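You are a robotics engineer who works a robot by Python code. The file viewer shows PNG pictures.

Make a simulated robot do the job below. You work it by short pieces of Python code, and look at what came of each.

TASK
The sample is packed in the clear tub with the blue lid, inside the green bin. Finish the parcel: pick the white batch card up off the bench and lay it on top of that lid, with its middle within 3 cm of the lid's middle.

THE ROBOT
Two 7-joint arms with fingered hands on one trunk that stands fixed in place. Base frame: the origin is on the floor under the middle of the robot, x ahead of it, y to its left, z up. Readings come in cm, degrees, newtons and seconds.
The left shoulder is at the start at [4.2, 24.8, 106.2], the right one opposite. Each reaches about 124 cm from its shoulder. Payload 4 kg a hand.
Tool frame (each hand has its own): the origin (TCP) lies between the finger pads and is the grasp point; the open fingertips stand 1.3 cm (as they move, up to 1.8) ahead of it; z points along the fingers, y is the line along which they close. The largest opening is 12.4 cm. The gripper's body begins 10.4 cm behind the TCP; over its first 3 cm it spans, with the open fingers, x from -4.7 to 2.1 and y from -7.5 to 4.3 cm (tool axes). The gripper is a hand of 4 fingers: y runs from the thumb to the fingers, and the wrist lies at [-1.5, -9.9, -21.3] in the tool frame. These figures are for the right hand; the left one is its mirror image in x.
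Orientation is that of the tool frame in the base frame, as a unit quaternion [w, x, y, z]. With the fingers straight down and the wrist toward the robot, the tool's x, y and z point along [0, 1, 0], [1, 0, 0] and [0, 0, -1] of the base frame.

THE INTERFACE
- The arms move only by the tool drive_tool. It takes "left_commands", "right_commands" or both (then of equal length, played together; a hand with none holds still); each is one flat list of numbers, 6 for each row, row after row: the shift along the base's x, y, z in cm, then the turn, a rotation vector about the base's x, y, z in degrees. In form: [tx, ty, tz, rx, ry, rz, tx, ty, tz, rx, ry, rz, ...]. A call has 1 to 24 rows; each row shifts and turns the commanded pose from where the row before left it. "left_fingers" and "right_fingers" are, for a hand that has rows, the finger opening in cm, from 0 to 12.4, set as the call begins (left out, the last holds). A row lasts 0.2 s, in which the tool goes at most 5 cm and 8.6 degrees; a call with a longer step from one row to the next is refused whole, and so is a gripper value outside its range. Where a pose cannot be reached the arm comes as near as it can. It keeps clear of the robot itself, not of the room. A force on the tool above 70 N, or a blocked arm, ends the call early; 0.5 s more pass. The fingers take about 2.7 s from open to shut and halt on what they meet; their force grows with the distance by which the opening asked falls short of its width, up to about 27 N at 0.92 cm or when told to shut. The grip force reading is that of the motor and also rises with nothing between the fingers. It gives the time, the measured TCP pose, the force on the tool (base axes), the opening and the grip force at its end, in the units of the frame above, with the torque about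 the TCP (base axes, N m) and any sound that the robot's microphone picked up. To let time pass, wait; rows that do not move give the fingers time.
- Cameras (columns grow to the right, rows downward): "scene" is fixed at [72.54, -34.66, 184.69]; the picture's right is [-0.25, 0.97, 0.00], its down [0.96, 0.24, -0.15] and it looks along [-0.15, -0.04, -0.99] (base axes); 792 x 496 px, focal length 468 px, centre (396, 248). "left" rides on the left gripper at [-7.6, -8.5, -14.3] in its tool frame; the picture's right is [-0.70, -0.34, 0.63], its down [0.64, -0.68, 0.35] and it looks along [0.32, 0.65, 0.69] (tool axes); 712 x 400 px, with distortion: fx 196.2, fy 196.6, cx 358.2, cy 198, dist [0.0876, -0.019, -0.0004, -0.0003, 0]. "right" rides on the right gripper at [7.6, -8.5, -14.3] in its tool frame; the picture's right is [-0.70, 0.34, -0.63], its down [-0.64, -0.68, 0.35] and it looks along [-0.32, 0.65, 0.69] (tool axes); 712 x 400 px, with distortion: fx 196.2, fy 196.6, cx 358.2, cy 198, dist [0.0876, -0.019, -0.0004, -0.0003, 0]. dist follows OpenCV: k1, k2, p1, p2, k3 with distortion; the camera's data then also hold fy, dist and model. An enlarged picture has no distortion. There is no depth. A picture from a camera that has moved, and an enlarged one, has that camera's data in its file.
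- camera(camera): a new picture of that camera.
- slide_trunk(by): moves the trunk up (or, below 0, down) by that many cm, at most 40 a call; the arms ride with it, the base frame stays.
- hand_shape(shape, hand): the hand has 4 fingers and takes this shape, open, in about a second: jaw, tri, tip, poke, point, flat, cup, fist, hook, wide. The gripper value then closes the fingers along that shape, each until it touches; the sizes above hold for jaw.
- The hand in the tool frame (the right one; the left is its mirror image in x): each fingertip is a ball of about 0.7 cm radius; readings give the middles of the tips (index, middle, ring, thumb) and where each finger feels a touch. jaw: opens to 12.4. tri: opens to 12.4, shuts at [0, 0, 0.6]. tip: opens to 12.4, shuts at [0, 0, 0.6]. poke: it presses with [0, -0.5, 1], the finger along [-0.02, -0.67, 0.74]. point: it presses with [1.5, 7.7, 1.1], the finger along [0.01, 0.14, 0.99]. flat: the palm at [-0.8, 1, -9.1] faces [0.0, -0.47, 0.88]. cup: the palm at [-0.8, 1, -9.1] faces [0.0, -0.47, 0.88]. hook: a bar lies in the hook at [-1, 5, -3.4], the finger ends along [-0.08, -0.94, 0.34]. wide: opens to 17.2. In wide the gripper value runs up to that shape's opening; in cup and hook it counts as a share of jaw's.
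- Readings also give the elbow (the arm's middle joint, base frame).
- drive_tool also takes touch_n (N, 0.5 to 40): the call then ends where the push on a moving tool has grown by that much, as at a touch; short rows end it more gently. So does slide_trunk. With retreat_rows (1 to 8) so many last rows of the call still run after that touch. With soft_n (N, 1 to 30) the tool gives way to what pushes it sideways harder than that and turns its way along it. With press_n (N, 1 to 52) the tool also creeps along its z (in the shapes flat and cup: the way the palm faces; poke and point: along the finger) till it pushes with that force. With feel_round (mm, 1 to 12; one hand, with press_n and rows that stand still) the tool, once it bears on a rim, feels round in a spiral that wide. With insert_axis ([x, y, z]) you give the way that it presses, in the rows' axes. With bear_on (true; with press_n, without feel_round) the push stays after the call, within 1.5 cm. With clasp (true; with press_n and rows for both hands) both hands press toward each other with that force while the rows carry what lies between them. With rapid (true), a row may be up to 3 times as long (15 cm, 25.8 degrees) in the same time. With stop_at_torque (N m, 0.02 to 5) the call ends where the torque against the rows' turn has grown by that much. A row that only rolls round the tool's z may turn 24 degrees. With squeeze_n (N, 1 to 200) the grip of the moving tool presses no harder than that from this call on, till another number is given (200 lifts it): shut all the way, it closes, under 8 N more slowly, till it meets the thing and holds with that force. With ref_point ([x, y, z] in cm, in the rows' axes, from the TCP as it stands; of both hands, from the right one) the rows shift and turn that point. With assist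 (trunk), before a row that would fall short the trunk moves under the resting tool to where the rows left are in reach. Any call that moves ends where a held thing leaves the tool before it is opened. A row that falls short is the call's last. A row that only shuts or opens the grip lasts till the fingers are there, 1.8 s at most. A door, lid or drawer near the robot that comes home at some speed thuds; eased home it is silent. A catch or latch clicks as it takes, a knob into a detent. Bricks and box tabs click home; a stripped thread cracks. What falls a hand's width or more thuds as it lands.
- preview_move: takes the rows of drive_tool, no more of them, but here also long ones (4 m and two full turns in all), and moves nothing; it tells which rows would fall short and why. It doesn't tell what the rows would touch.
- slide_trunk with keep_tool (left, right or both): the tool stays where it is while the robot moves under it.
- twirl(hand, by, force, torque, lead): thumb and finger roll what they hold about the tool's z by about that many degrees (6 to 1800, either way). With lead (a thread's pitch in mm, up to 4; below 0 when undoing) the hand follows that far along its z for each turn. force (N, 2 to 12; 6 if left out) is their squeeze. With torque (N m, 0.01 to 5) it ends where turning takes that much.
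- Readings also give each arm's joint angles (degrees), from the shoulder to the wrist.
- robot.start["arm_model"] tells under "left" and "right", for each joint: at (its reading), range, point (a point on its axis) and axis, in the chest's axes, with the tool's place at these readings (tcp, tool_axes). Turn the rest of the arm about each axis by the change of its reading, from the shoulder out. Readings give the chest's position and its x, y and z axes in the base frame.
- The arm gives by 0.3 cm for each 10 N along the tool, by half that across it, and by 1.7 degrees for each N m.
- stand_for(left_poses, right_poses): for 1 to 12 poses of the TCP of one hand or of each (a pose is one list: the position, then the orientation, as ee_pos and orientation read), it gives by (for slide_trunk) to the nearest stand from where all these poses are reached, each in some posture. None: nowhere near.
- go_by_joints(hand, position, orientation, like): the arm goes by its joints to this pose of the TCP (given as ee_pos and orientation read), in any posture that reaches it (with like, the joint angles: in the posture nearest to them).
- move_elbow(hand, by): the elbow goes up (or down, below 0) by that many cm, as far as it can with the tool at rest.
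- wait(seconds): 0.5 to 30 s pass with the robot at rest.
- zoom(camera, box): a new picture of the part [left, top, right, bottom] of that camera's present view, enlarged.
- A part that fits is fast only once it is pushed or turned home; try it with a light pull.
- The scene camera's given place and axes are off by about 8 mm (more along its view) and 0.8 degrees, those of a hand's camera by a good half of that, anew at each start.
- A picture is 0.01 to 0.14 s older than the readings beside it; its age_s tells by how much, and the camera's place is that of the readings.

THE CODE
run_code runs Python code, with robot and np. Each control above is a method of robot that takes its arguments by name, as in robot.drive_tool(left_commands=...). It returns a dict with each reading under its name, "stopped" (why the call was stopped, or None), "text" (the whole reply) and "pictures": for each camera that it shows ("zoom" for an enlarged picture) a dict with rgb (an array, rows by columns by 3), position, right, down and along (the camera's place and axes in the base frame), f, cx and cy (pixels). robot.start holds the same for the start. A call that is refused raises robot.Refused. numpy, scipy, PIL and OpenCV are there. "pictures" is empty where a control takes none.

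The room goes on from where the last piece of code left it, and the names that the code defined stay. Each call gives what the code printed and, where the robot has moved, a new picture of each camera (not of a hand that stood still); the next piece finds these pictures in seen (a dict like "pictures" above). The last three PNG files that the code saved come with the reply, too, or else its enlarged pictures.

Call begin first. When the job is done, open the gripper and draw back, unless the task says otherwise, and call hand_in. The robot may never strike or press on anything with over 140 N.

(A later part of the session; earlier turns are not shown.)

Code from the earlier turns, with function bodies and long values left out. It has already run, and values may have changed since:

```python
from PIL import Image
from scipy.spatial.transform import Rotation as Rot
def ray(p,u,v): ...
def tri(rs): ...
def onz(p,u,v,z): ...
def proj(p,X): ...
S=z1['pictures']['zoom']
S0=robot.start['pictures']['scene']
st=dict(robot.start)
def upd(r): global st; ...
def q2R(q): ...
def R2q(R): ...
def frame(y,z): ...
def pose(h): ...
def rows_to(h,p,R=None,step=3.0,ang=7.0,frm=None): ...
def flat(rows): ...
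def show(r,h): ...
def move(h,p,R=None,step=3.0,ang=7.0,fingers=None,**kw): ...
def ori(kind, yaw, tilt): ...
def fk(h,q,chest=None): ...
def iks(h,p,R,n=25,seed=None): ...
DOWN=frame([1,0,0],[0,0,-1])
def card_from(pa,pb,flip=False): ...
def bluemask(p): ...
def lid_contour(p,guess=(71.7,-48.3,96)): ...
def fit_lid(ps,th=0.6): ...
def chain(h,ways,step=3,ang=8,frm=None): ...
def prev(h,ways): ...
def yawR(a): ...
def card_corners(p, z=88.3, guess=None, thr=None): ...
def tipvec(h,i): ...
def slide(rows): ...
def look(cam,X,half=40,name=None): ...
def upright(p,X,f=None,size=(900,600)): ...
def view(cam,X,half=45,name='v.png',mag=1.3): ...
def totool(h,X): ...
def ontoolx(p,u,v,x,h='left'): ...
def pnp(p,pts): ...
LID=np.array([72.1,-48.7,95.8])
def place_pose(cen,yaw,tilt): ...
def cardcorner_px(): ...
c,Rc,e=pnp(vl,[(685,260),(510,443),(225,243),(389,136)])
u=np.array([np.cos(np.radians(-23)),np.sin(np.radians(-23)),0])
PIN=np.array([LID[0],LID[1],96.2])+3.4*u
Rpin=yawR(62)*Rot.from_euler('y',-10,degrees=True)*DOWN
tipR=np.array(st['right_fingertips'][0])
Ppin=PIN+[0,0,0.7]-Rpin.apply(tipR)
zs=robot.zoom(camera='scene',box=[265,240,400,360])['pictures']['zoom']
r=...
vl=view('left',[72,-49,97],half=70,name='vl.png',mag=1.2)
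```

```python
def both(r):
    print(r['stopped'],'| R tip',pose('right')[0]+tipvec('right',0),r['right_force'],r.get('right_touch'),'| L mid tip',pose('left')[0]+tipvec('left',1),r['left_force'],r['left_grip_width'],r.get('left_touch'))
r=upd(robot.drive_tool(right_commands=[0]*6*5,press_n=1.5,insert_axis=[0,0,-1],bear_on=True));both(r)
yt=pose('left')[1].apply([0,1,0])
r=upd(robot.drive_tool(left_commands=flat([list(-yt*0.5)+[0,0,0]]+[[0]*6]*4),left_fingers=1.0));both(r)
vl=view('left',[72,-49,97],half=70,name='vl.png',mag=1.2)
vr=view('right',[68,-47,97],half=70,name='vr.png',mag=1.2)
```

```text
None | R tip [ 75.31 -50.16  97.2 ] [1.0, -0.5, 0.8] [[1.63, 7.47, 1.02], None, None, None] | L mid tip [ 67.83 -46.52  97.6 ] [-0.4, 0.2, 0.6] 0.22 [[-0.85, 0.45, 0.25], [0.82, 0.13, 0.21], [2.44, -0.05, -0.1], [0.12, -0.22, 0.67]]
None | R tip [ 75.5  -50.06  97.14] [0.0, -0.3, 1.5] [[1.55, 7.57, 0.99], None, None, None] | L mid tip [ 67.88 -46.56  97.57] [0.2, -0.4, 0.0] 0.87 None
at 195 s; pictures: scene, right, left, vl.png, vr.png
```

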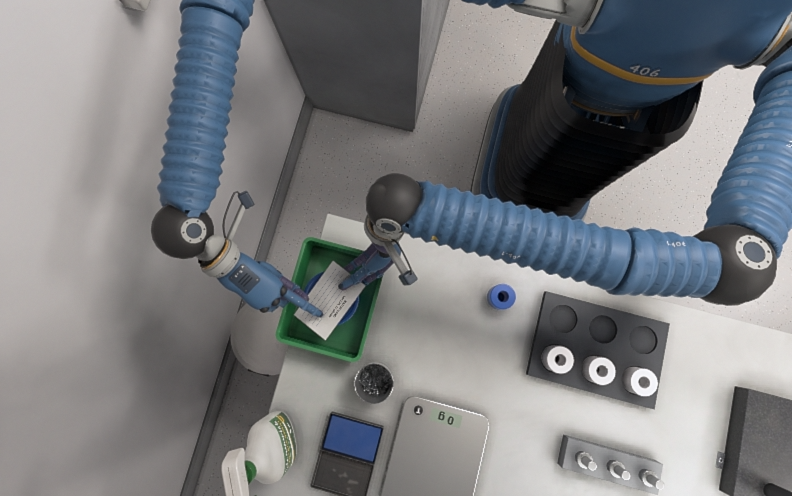

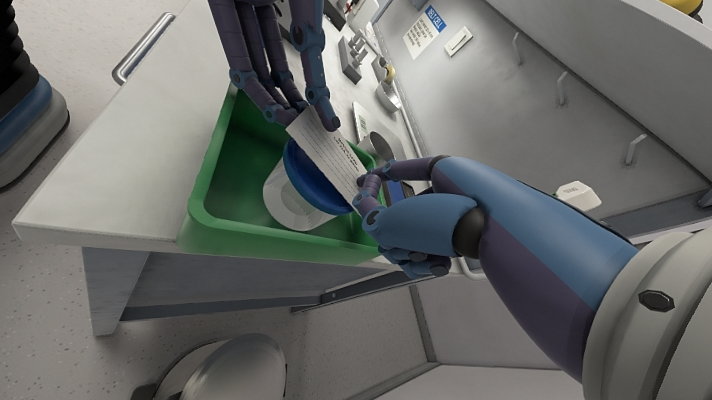

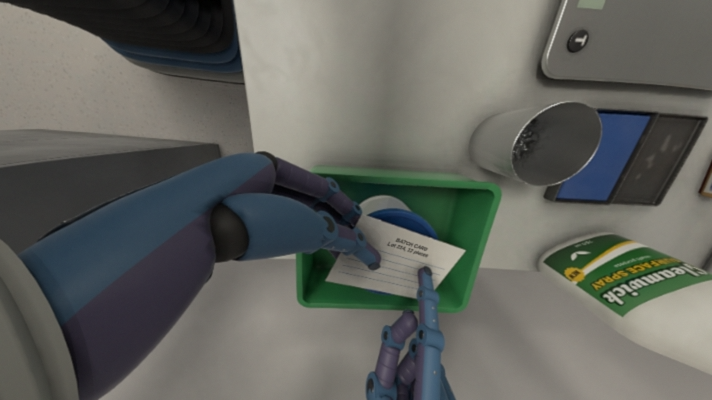

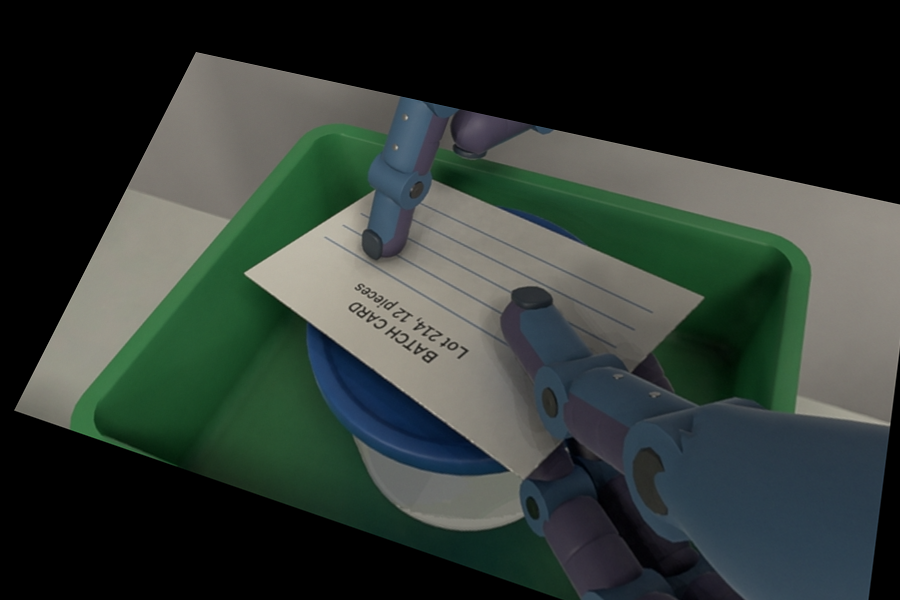

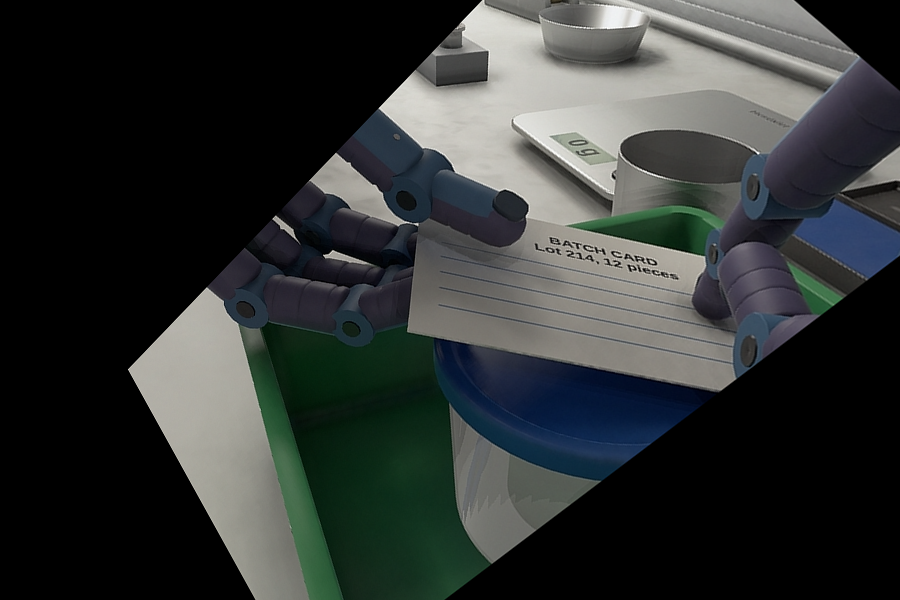

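```python
yt=pose('left')[1].apply([0,1,0])
r=upd(robot.drive_tool(left_commands=flat([list(-yt*0.6)+[0,0,0]]+[[0]*6]*3),left_fingers=2.2));both(r)
fw=np.array([np.cos(np.radians(-37.5)),np.sin(np.radians(-37.5)),0]);axp=np.array([-fw[1],fw[0],0])
P,Rt=pose('left');tv=(tipvec('left',0)+tipvec('left',1))/2
Rn=Rot.from_rotvec(axp*11,degrees=True);Pn=P+tv-Rn.apply(tv)+[0,0,-0.5]
prev('left',[(Pn,Rn*Rt),(Pn-fw*3,Rn*Rt),(Pn-fw*5+[0,0,6],Rn*Rt)])
r=move('left',Pn,Rn*Rt,step=0.2,ang=1.0,touch_n=2.5);both(r)
print([pose('left')[0]+tipvec('left',i) for i in range(4)])
vl=view('left',[72,-49,97],half=70,name='vl.png',mag=1.2)
vr=view('right',[68,-47,97],half=70,name='vr.png',mag=1.2)
```

```text
None | R tip [ 75.42 -50.28  97.16] [-0.3, -0.5, 2.2] [[1.58, 7.53, 1.02], None, None, None] | L mid tip [ 67.7  -46.51  97.53] [-0.4, 0.6, -0.3] 2.2 None
every row is in reach
left fingertips at the last pose, as now bent (base frame): [[64.9, -42.1, 103.1], [63.8, -43.4, 103.0], [62.5, -44.4, 103.1], [66.2, -44.6, 105.6]]
stopped None | ee_pos=[68.76, -46.53, 98.82] orientation=[0.196, -0.363, 0.841, -0.35] force=[0.9, -0.4, -0.5] grip_width=2.19 finger_force=0.1 joint angles=[111.7, -18.3, -86.7, 65.3, 91.0, -89.4, -137.9] elbow=[51.05, 4.93, 116.52]
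None | R tip [ 75.39 -50.3   97.14] [-0.1, -0.2, 0.7] [[1.47, 7.46, 1.05], None, None, None] | L mid tip [ 67.53 -46.58  97.15] [0.9, -0.4, -0.5] 2.19 None
[array([ 68.76, -45.24,  97.13]), array([ 67.53, -46.58,  97.15]), array([ 66.28, -47.44,  97.2 ]), array([ 70.02, -47.77,  99.71])]
at 201 s; pictures: scene, left, vl.png, vr.png
```

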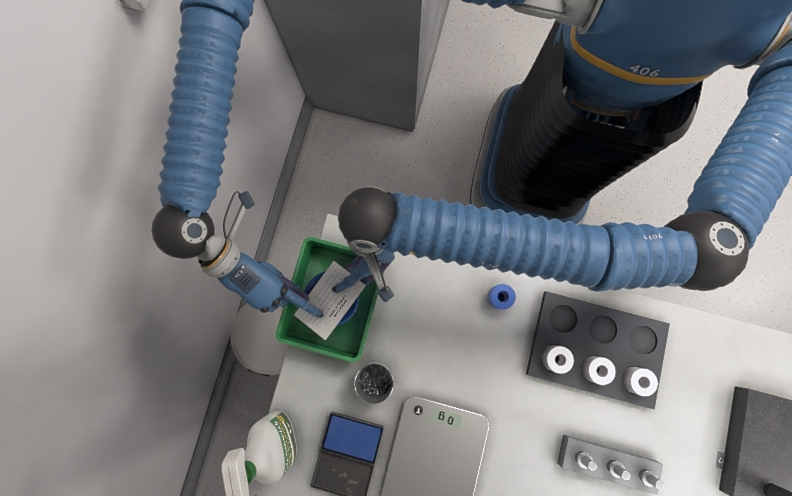

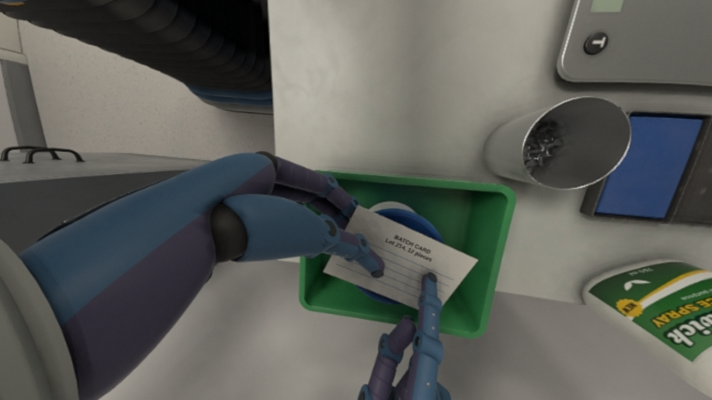

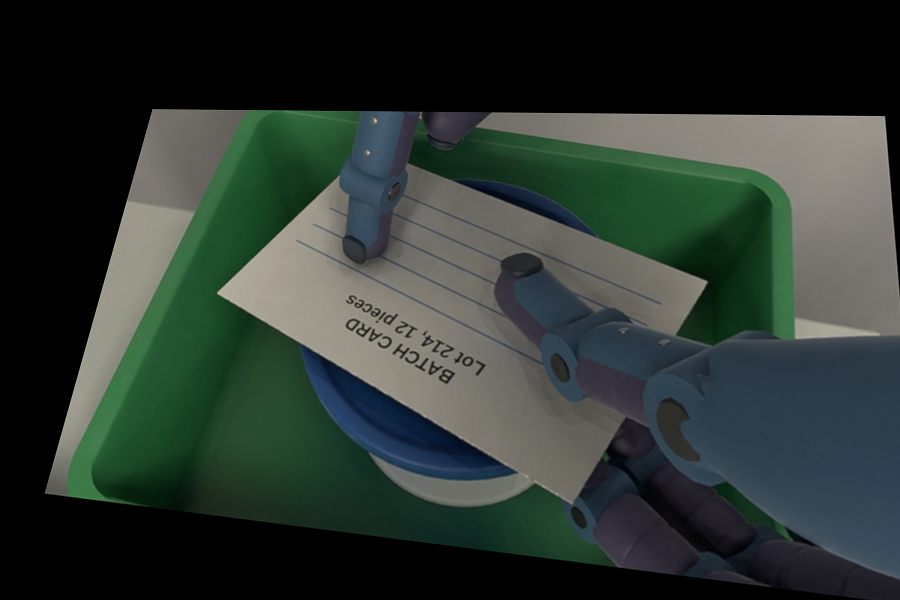

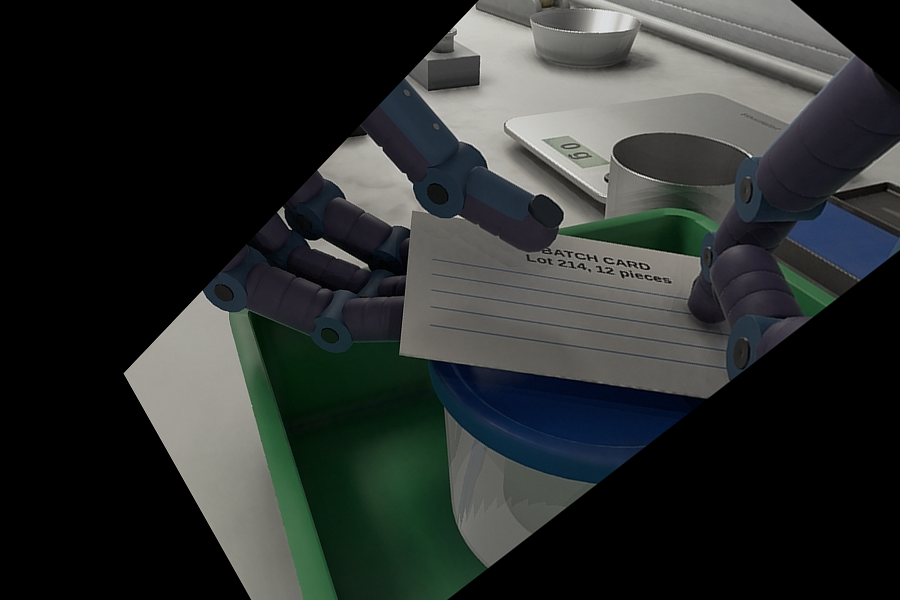

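```python
d=-(fw+u)/np.linalg.norm(fw+u)
P,Rt=pose('left')
r=move('left',P+d*1.2,None,step=0.15,touch_n=2.5);both(r)
vr=view('right',[68,-47,97],half=70,name='vr0.png',mag=1.2)
if not r['stopped']:
    r=move('left',P+d*3.0,None,step=0.12,touch_n=2.5);both(r)
print(r['text'][-250:])
vl=view('left',[72,-49,97],half=70,name='vl.png',mag=1.2)
vr=view('right',[68,-47,97],half=70,name='vr.png',mag=1.2)
```

```text
stopped None | ee_pos=[67.91, -45.77, 98.7] orientation=[0.196, -0.363, 0.841, -0.35] force=[0.1, 0.1, -0.1] grip_width=2.19 finger_force=0.0 joint angles=[111.6, -17.2, -86.5, 67.9, 90.9, -89.5, -136.4] elbow=[51.39, 5.79, 116.87]
None | R tip [ 75.36 -50.04  97.01] [0.3, -0.1, 0.9] [[1.59, 7.53, 1.02], None, None, None] | L mid tip [ 66.68 -45.82  97.03] [0.1, 0.1, -0.1] 2.19 None
stopped None | ee_pos=[66.12, -44.98, 98.91] orientation=[0.196, -0.363, 0.841, -0.35] force=[0.2, 0.5, 0.0] grip_width=2.18 finger_force=0.0 joint angles=[112.5, -15.9, -86.8, 71.7, 91.8, -89.3, -133.8] elbow=[51.95, 7.12, 117.42]
None | R tip [ 75.34 -49.99  96.87] [-0.1, 0.7, 1.7] [[1.51, 7.59, 0.98], None, None, None] | L mid tip [ 64.89 -45.03  97.24] [0.2, 0.5, 0.0] 2.18 None
9.7, -72.53, 119.49]
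left joints allow a turn about the tool's z of: [60.0, -190.0]
trunk travel left (down, up): [-22.3, 25.5]
chest position: [0.84, -0.61, 106.3]
chest axes: [[0.9868, 0.001, -0.1617], [0.0, 1.0, 0.0064], [0.1617, -0.0063, 0.9868]]
at 209 s; pictures: scene, right, left, vr0.png, vl.png, vr.png
```

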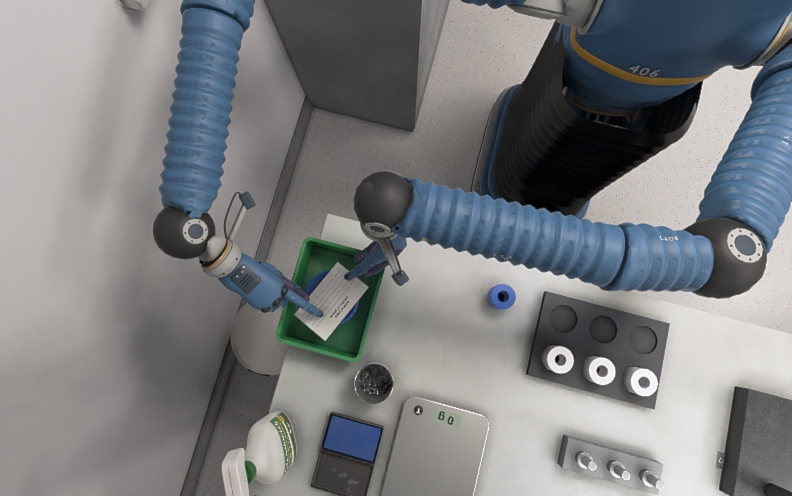

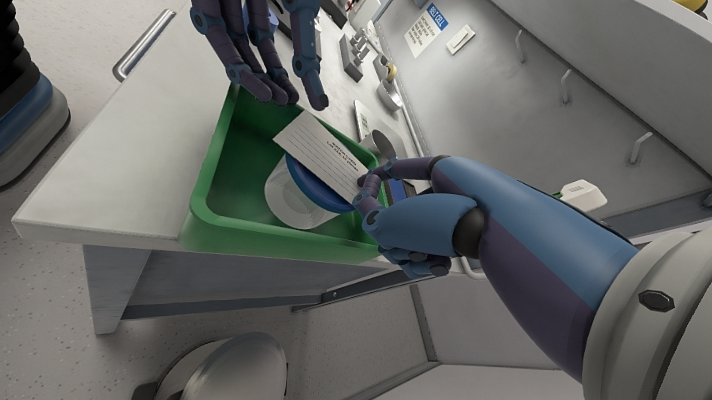

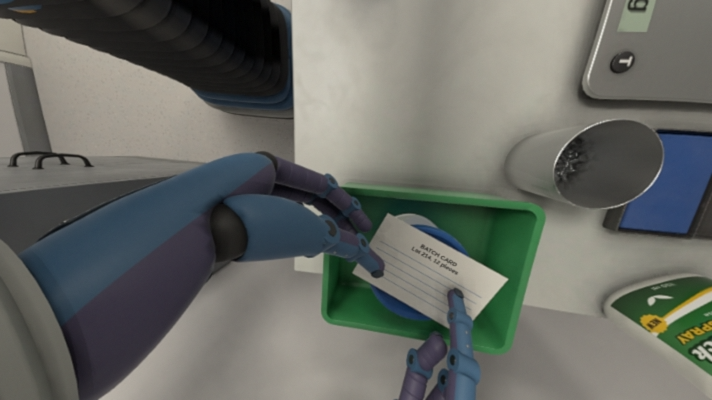

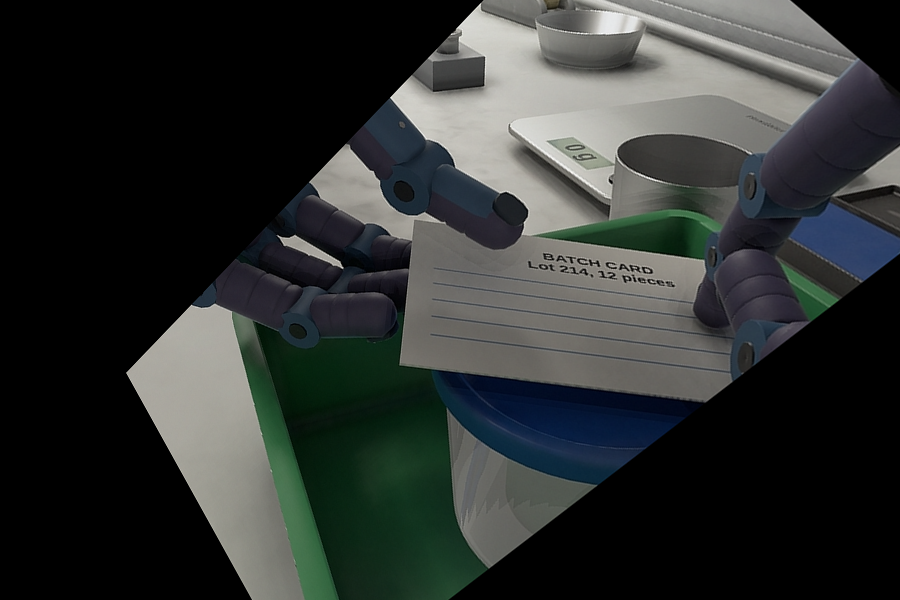

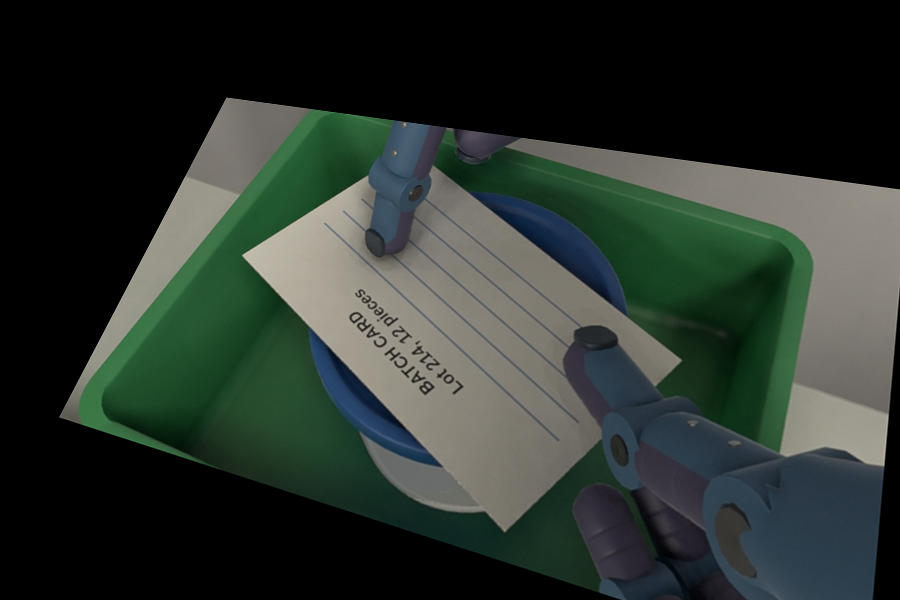

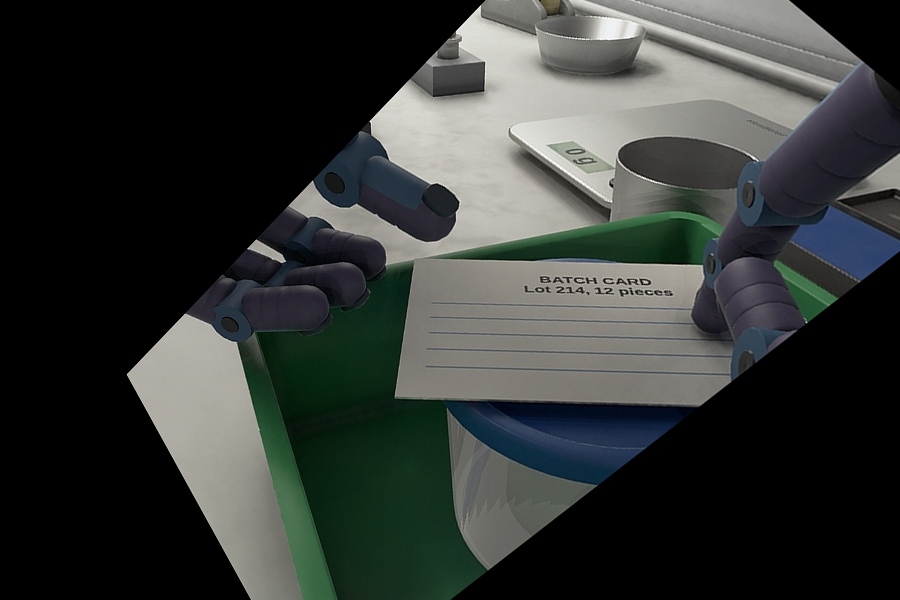

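```python
P,Rt=pose('left')
r=move('left',P+d*1.0+[0,0,4],None,step=0.4)
P,Rr_=pose('right')
r=move('right',P+[0,0,2],None,step=0.25)
r=move('right',P+[0,0,8],None,step=1.0)
r=move('right',[64,-70,110],yawR(40)*DOWN,step=1.5,ang=4)
r=upd(robot.hand_shape(shape='jaw',hand='right'))
prev('left',[([60,-38,112],Rt),([56,-22,116],ori('A',-30,30))])
r=move('left',[60,-38,112],None,step=1.5)
r=move('left',[56,-22,116],ori('A',-30,30),step=2,ang=4,fingers=12.4)
r=upd(robot.wait(seconds=4))
zf=robot.zoom(camera='scene',box=[260,200,500,380])['pictures']['zoom']
Image.fromarray(zf['rgb']).save('zf.png')
zs=robot.zoom(camera='scene',box=[265,240,400,360])['pictures']['zoom']
Image.fromarray(zs['rgb']).save('zs.png')
vr=view('right',[72,-48.7,96],half=45,name='vr.png',mag=1.2)
```

```text
stopped None | ee_pos=[65.36, -44.42, 102.88] orientation=[0.196, -0.363, 0.841, -0.35] force=[0.1, 0.2, -0.6] grip_width=2.18 finger_force=0.0 joint angles=[116.8, -15.2, -87.5, 72.1, 96.6, -88.8, -133.9] elbow=[50.84, 7.81, 121.59]
stopped None | ee_pos=[73.17, -57.42, 97.9] orientation=[0.02, 0.241, 0.967, 0.085] force=[-0.9, -0.1, 0.3] grip_width=11.61 finger_force=0.0 joint angles=[-29.6, 111.4, 34.6, 85.7, 149.2, -61.2, -67.0] elbow=[19.26, -72.39, 120.85]
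stopped None | ee_pos=[73.11, -57.63, 103.94] orientation=[0.021, 0.241, 0.967, 0.085] force=[-0.1, 0.1, -1.3] grip_width=11.61 finger_force=0.2 joint angles=[-26.5, 112.9, 35.9, 83.6, 149.3, -65.4, -64.1] elbow=[19.57, -72.08, 122.48]
stopped None | ee_pos=[64.0, -69.99, 109.98] orientation=[0.001, 0.422, 0.907, -0.001] force=[-0.4, -0.3, 0.0] grip_width=11.61 finger_force=0.1 joint angles=[-1.1, 105.3, 23.1, 85.9, 126.6, -73.7, -38.8] elbow=[10.16, -74.74, 120.5]
every row is in reach
left fingertips at the last pose, as now bent (base frame): [[55.8, -21.1, 114.1], [55.0, -22.6, 114.2], [53.9, -23.8, 114.3], [57.2, -22.8, 117.3]]
stopped None | ee_pos=[59.99, -38.11, 111.98] orientation=[0.196, -0.363, 0.841, -0.35] force=[-0.2, -1.5, -0.7] grip_width=2.18 finger_force=0.0 joint angles=[126.5, -7.7, -86.0, 83.0, 106.3, -89.7, -129.8] elbow=[49.11, 14.33, 129.73]
stopped None | ee_pos=[56.02, -22.06, 115.91] orientation=[0.25, -0.433, 0.75, -0.432] force=[-0.4, -0.8, 1.4] grip_width=12.4 finger_force=0.1 joint angles=[129.7, 11.7, -84.0, 110.0, 100.7, -82.7, -108.6] elbow=[48.1, 32.02, 133.12]
at 232 s; pictures: scene, right, left, zf.png, zs.png, vr.png
```

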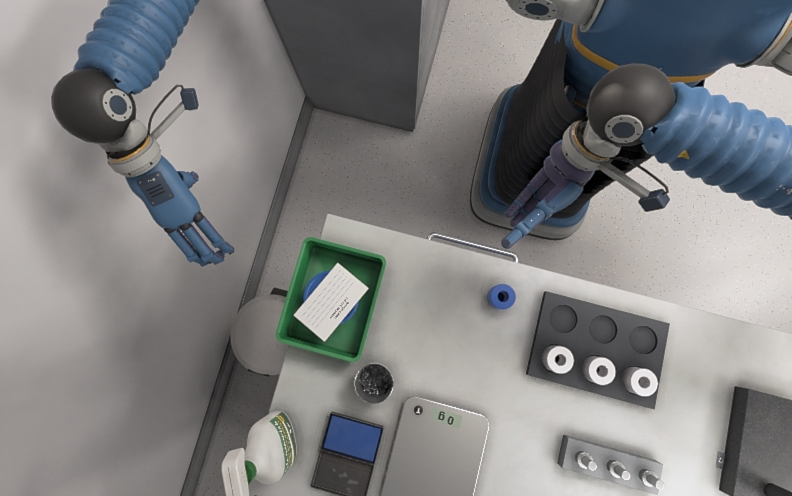

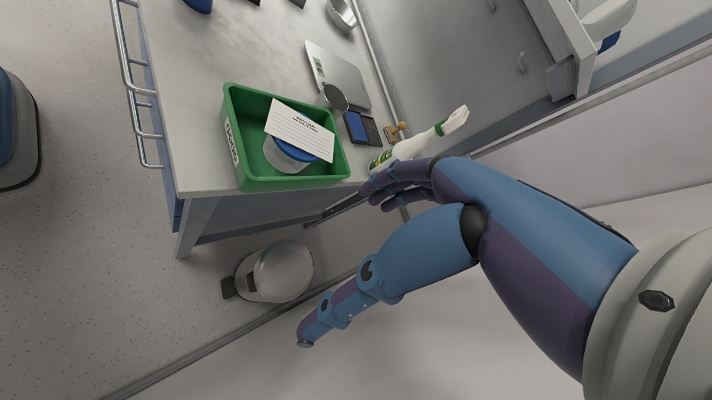

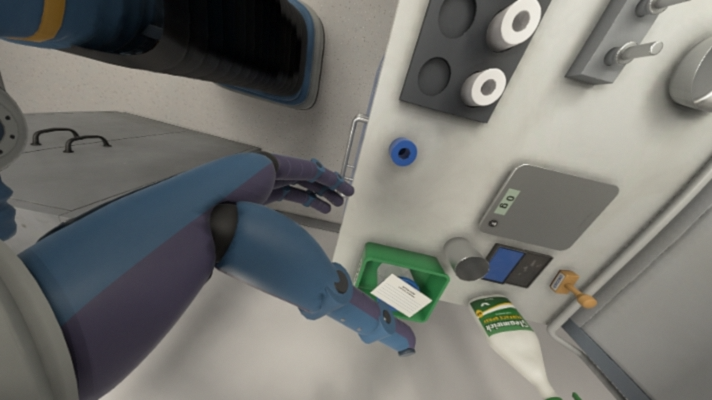

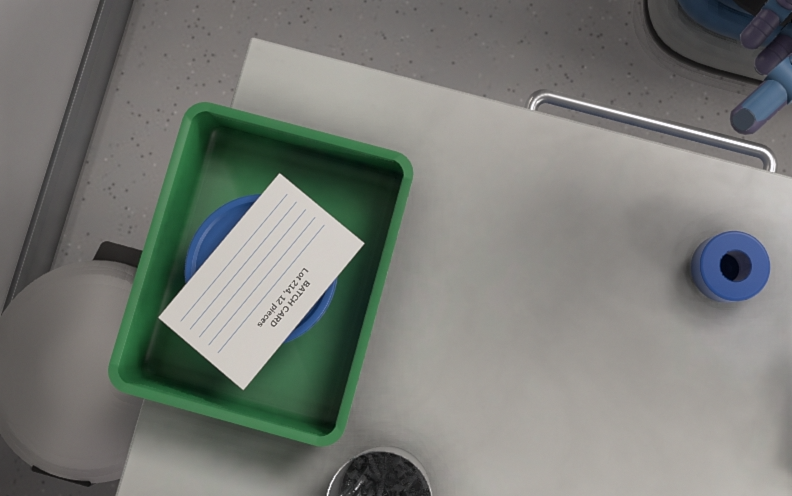

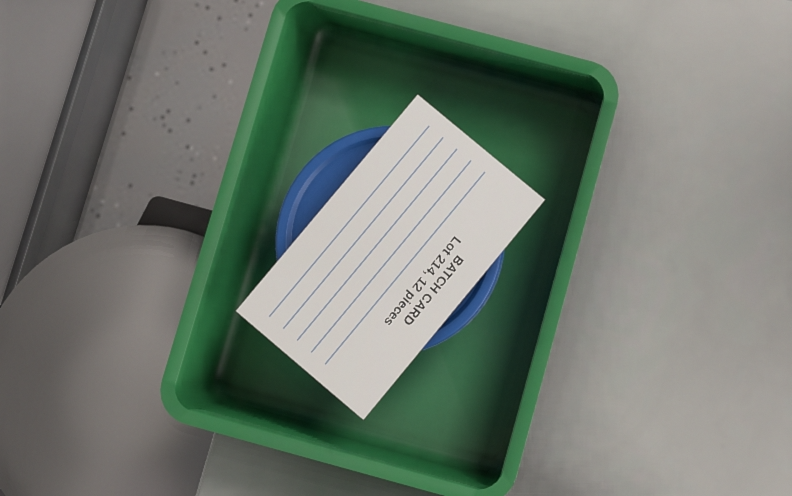

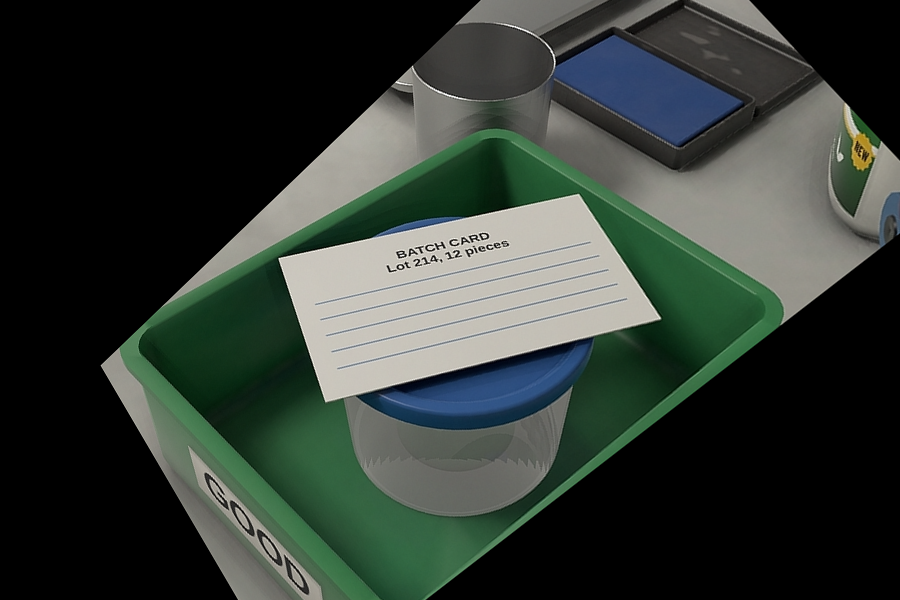

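```python
cs=np.mean([onz(zf,*p,96.6) for p in((280,173),(364,243),(244,389),(159,318))],0)
print('card',cs,'lid',onz(S,261,270,96.6),'offset',np.linalg.norm(cs-onz(S,261,270,96.6)))
c,Rc,e=pnp(vr,[(325,402),(278,258),(579,194),(661,320)]);print(c,Rc.as_euler('ZYX',degrees=True),e)
r=upd(robot.wait(seconds=5))
now=robot.camera(camera='scene')['pictures']['scene']
Image.fromarray(np.hstack([S0['rgb'][200:,210:700],now['rgb'][200:,210:700]])).resize((1470,444)).save('cmp.png')
```

```text
card [ 72.05 -47.26  96.6 ] lid [ 71.42 -47.52  96.6 ] offset 0.6800745886399491
[ 72.79 -48.66  96.08] [-24.78   0.36   0.71] 0.3132097841822201
at 239 s; pictures: scene, cmp.png
```

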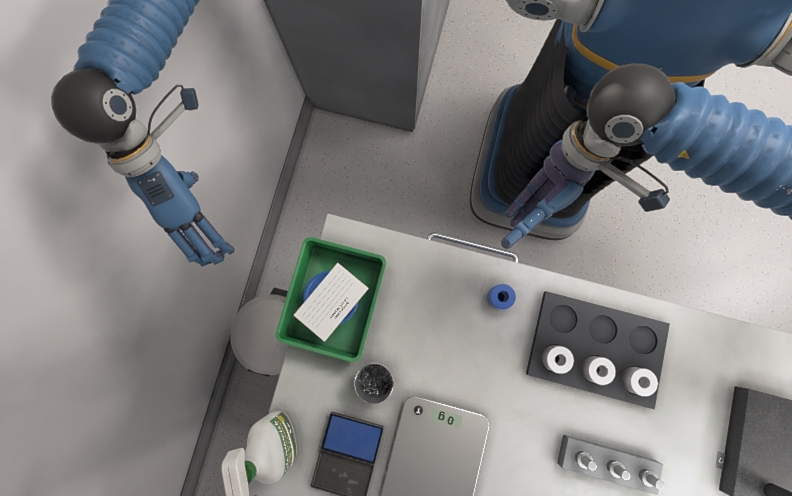

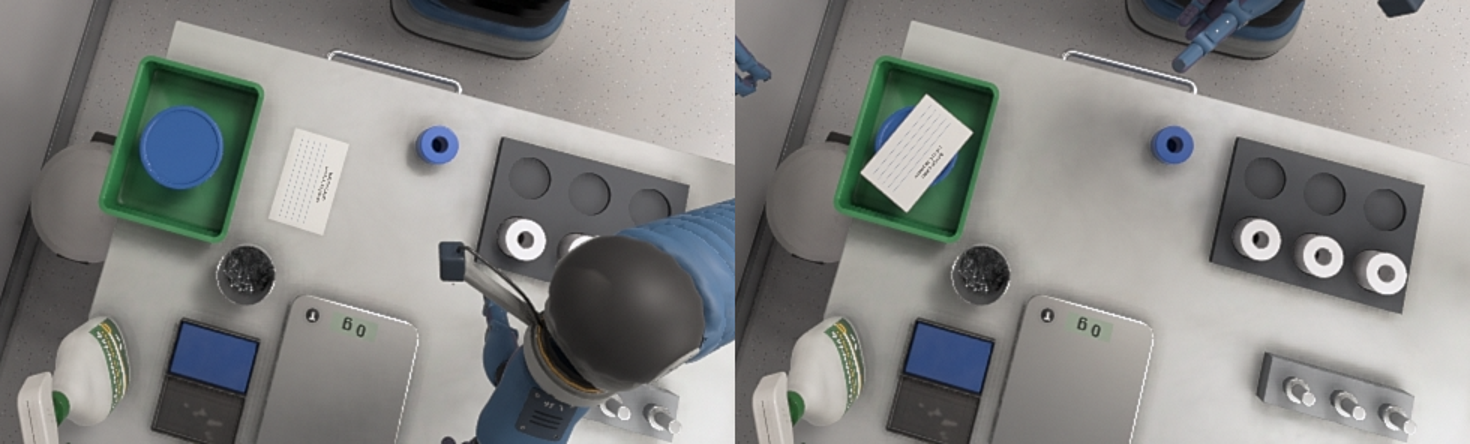

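Request:
hand_in()

```text
Handed in.
```

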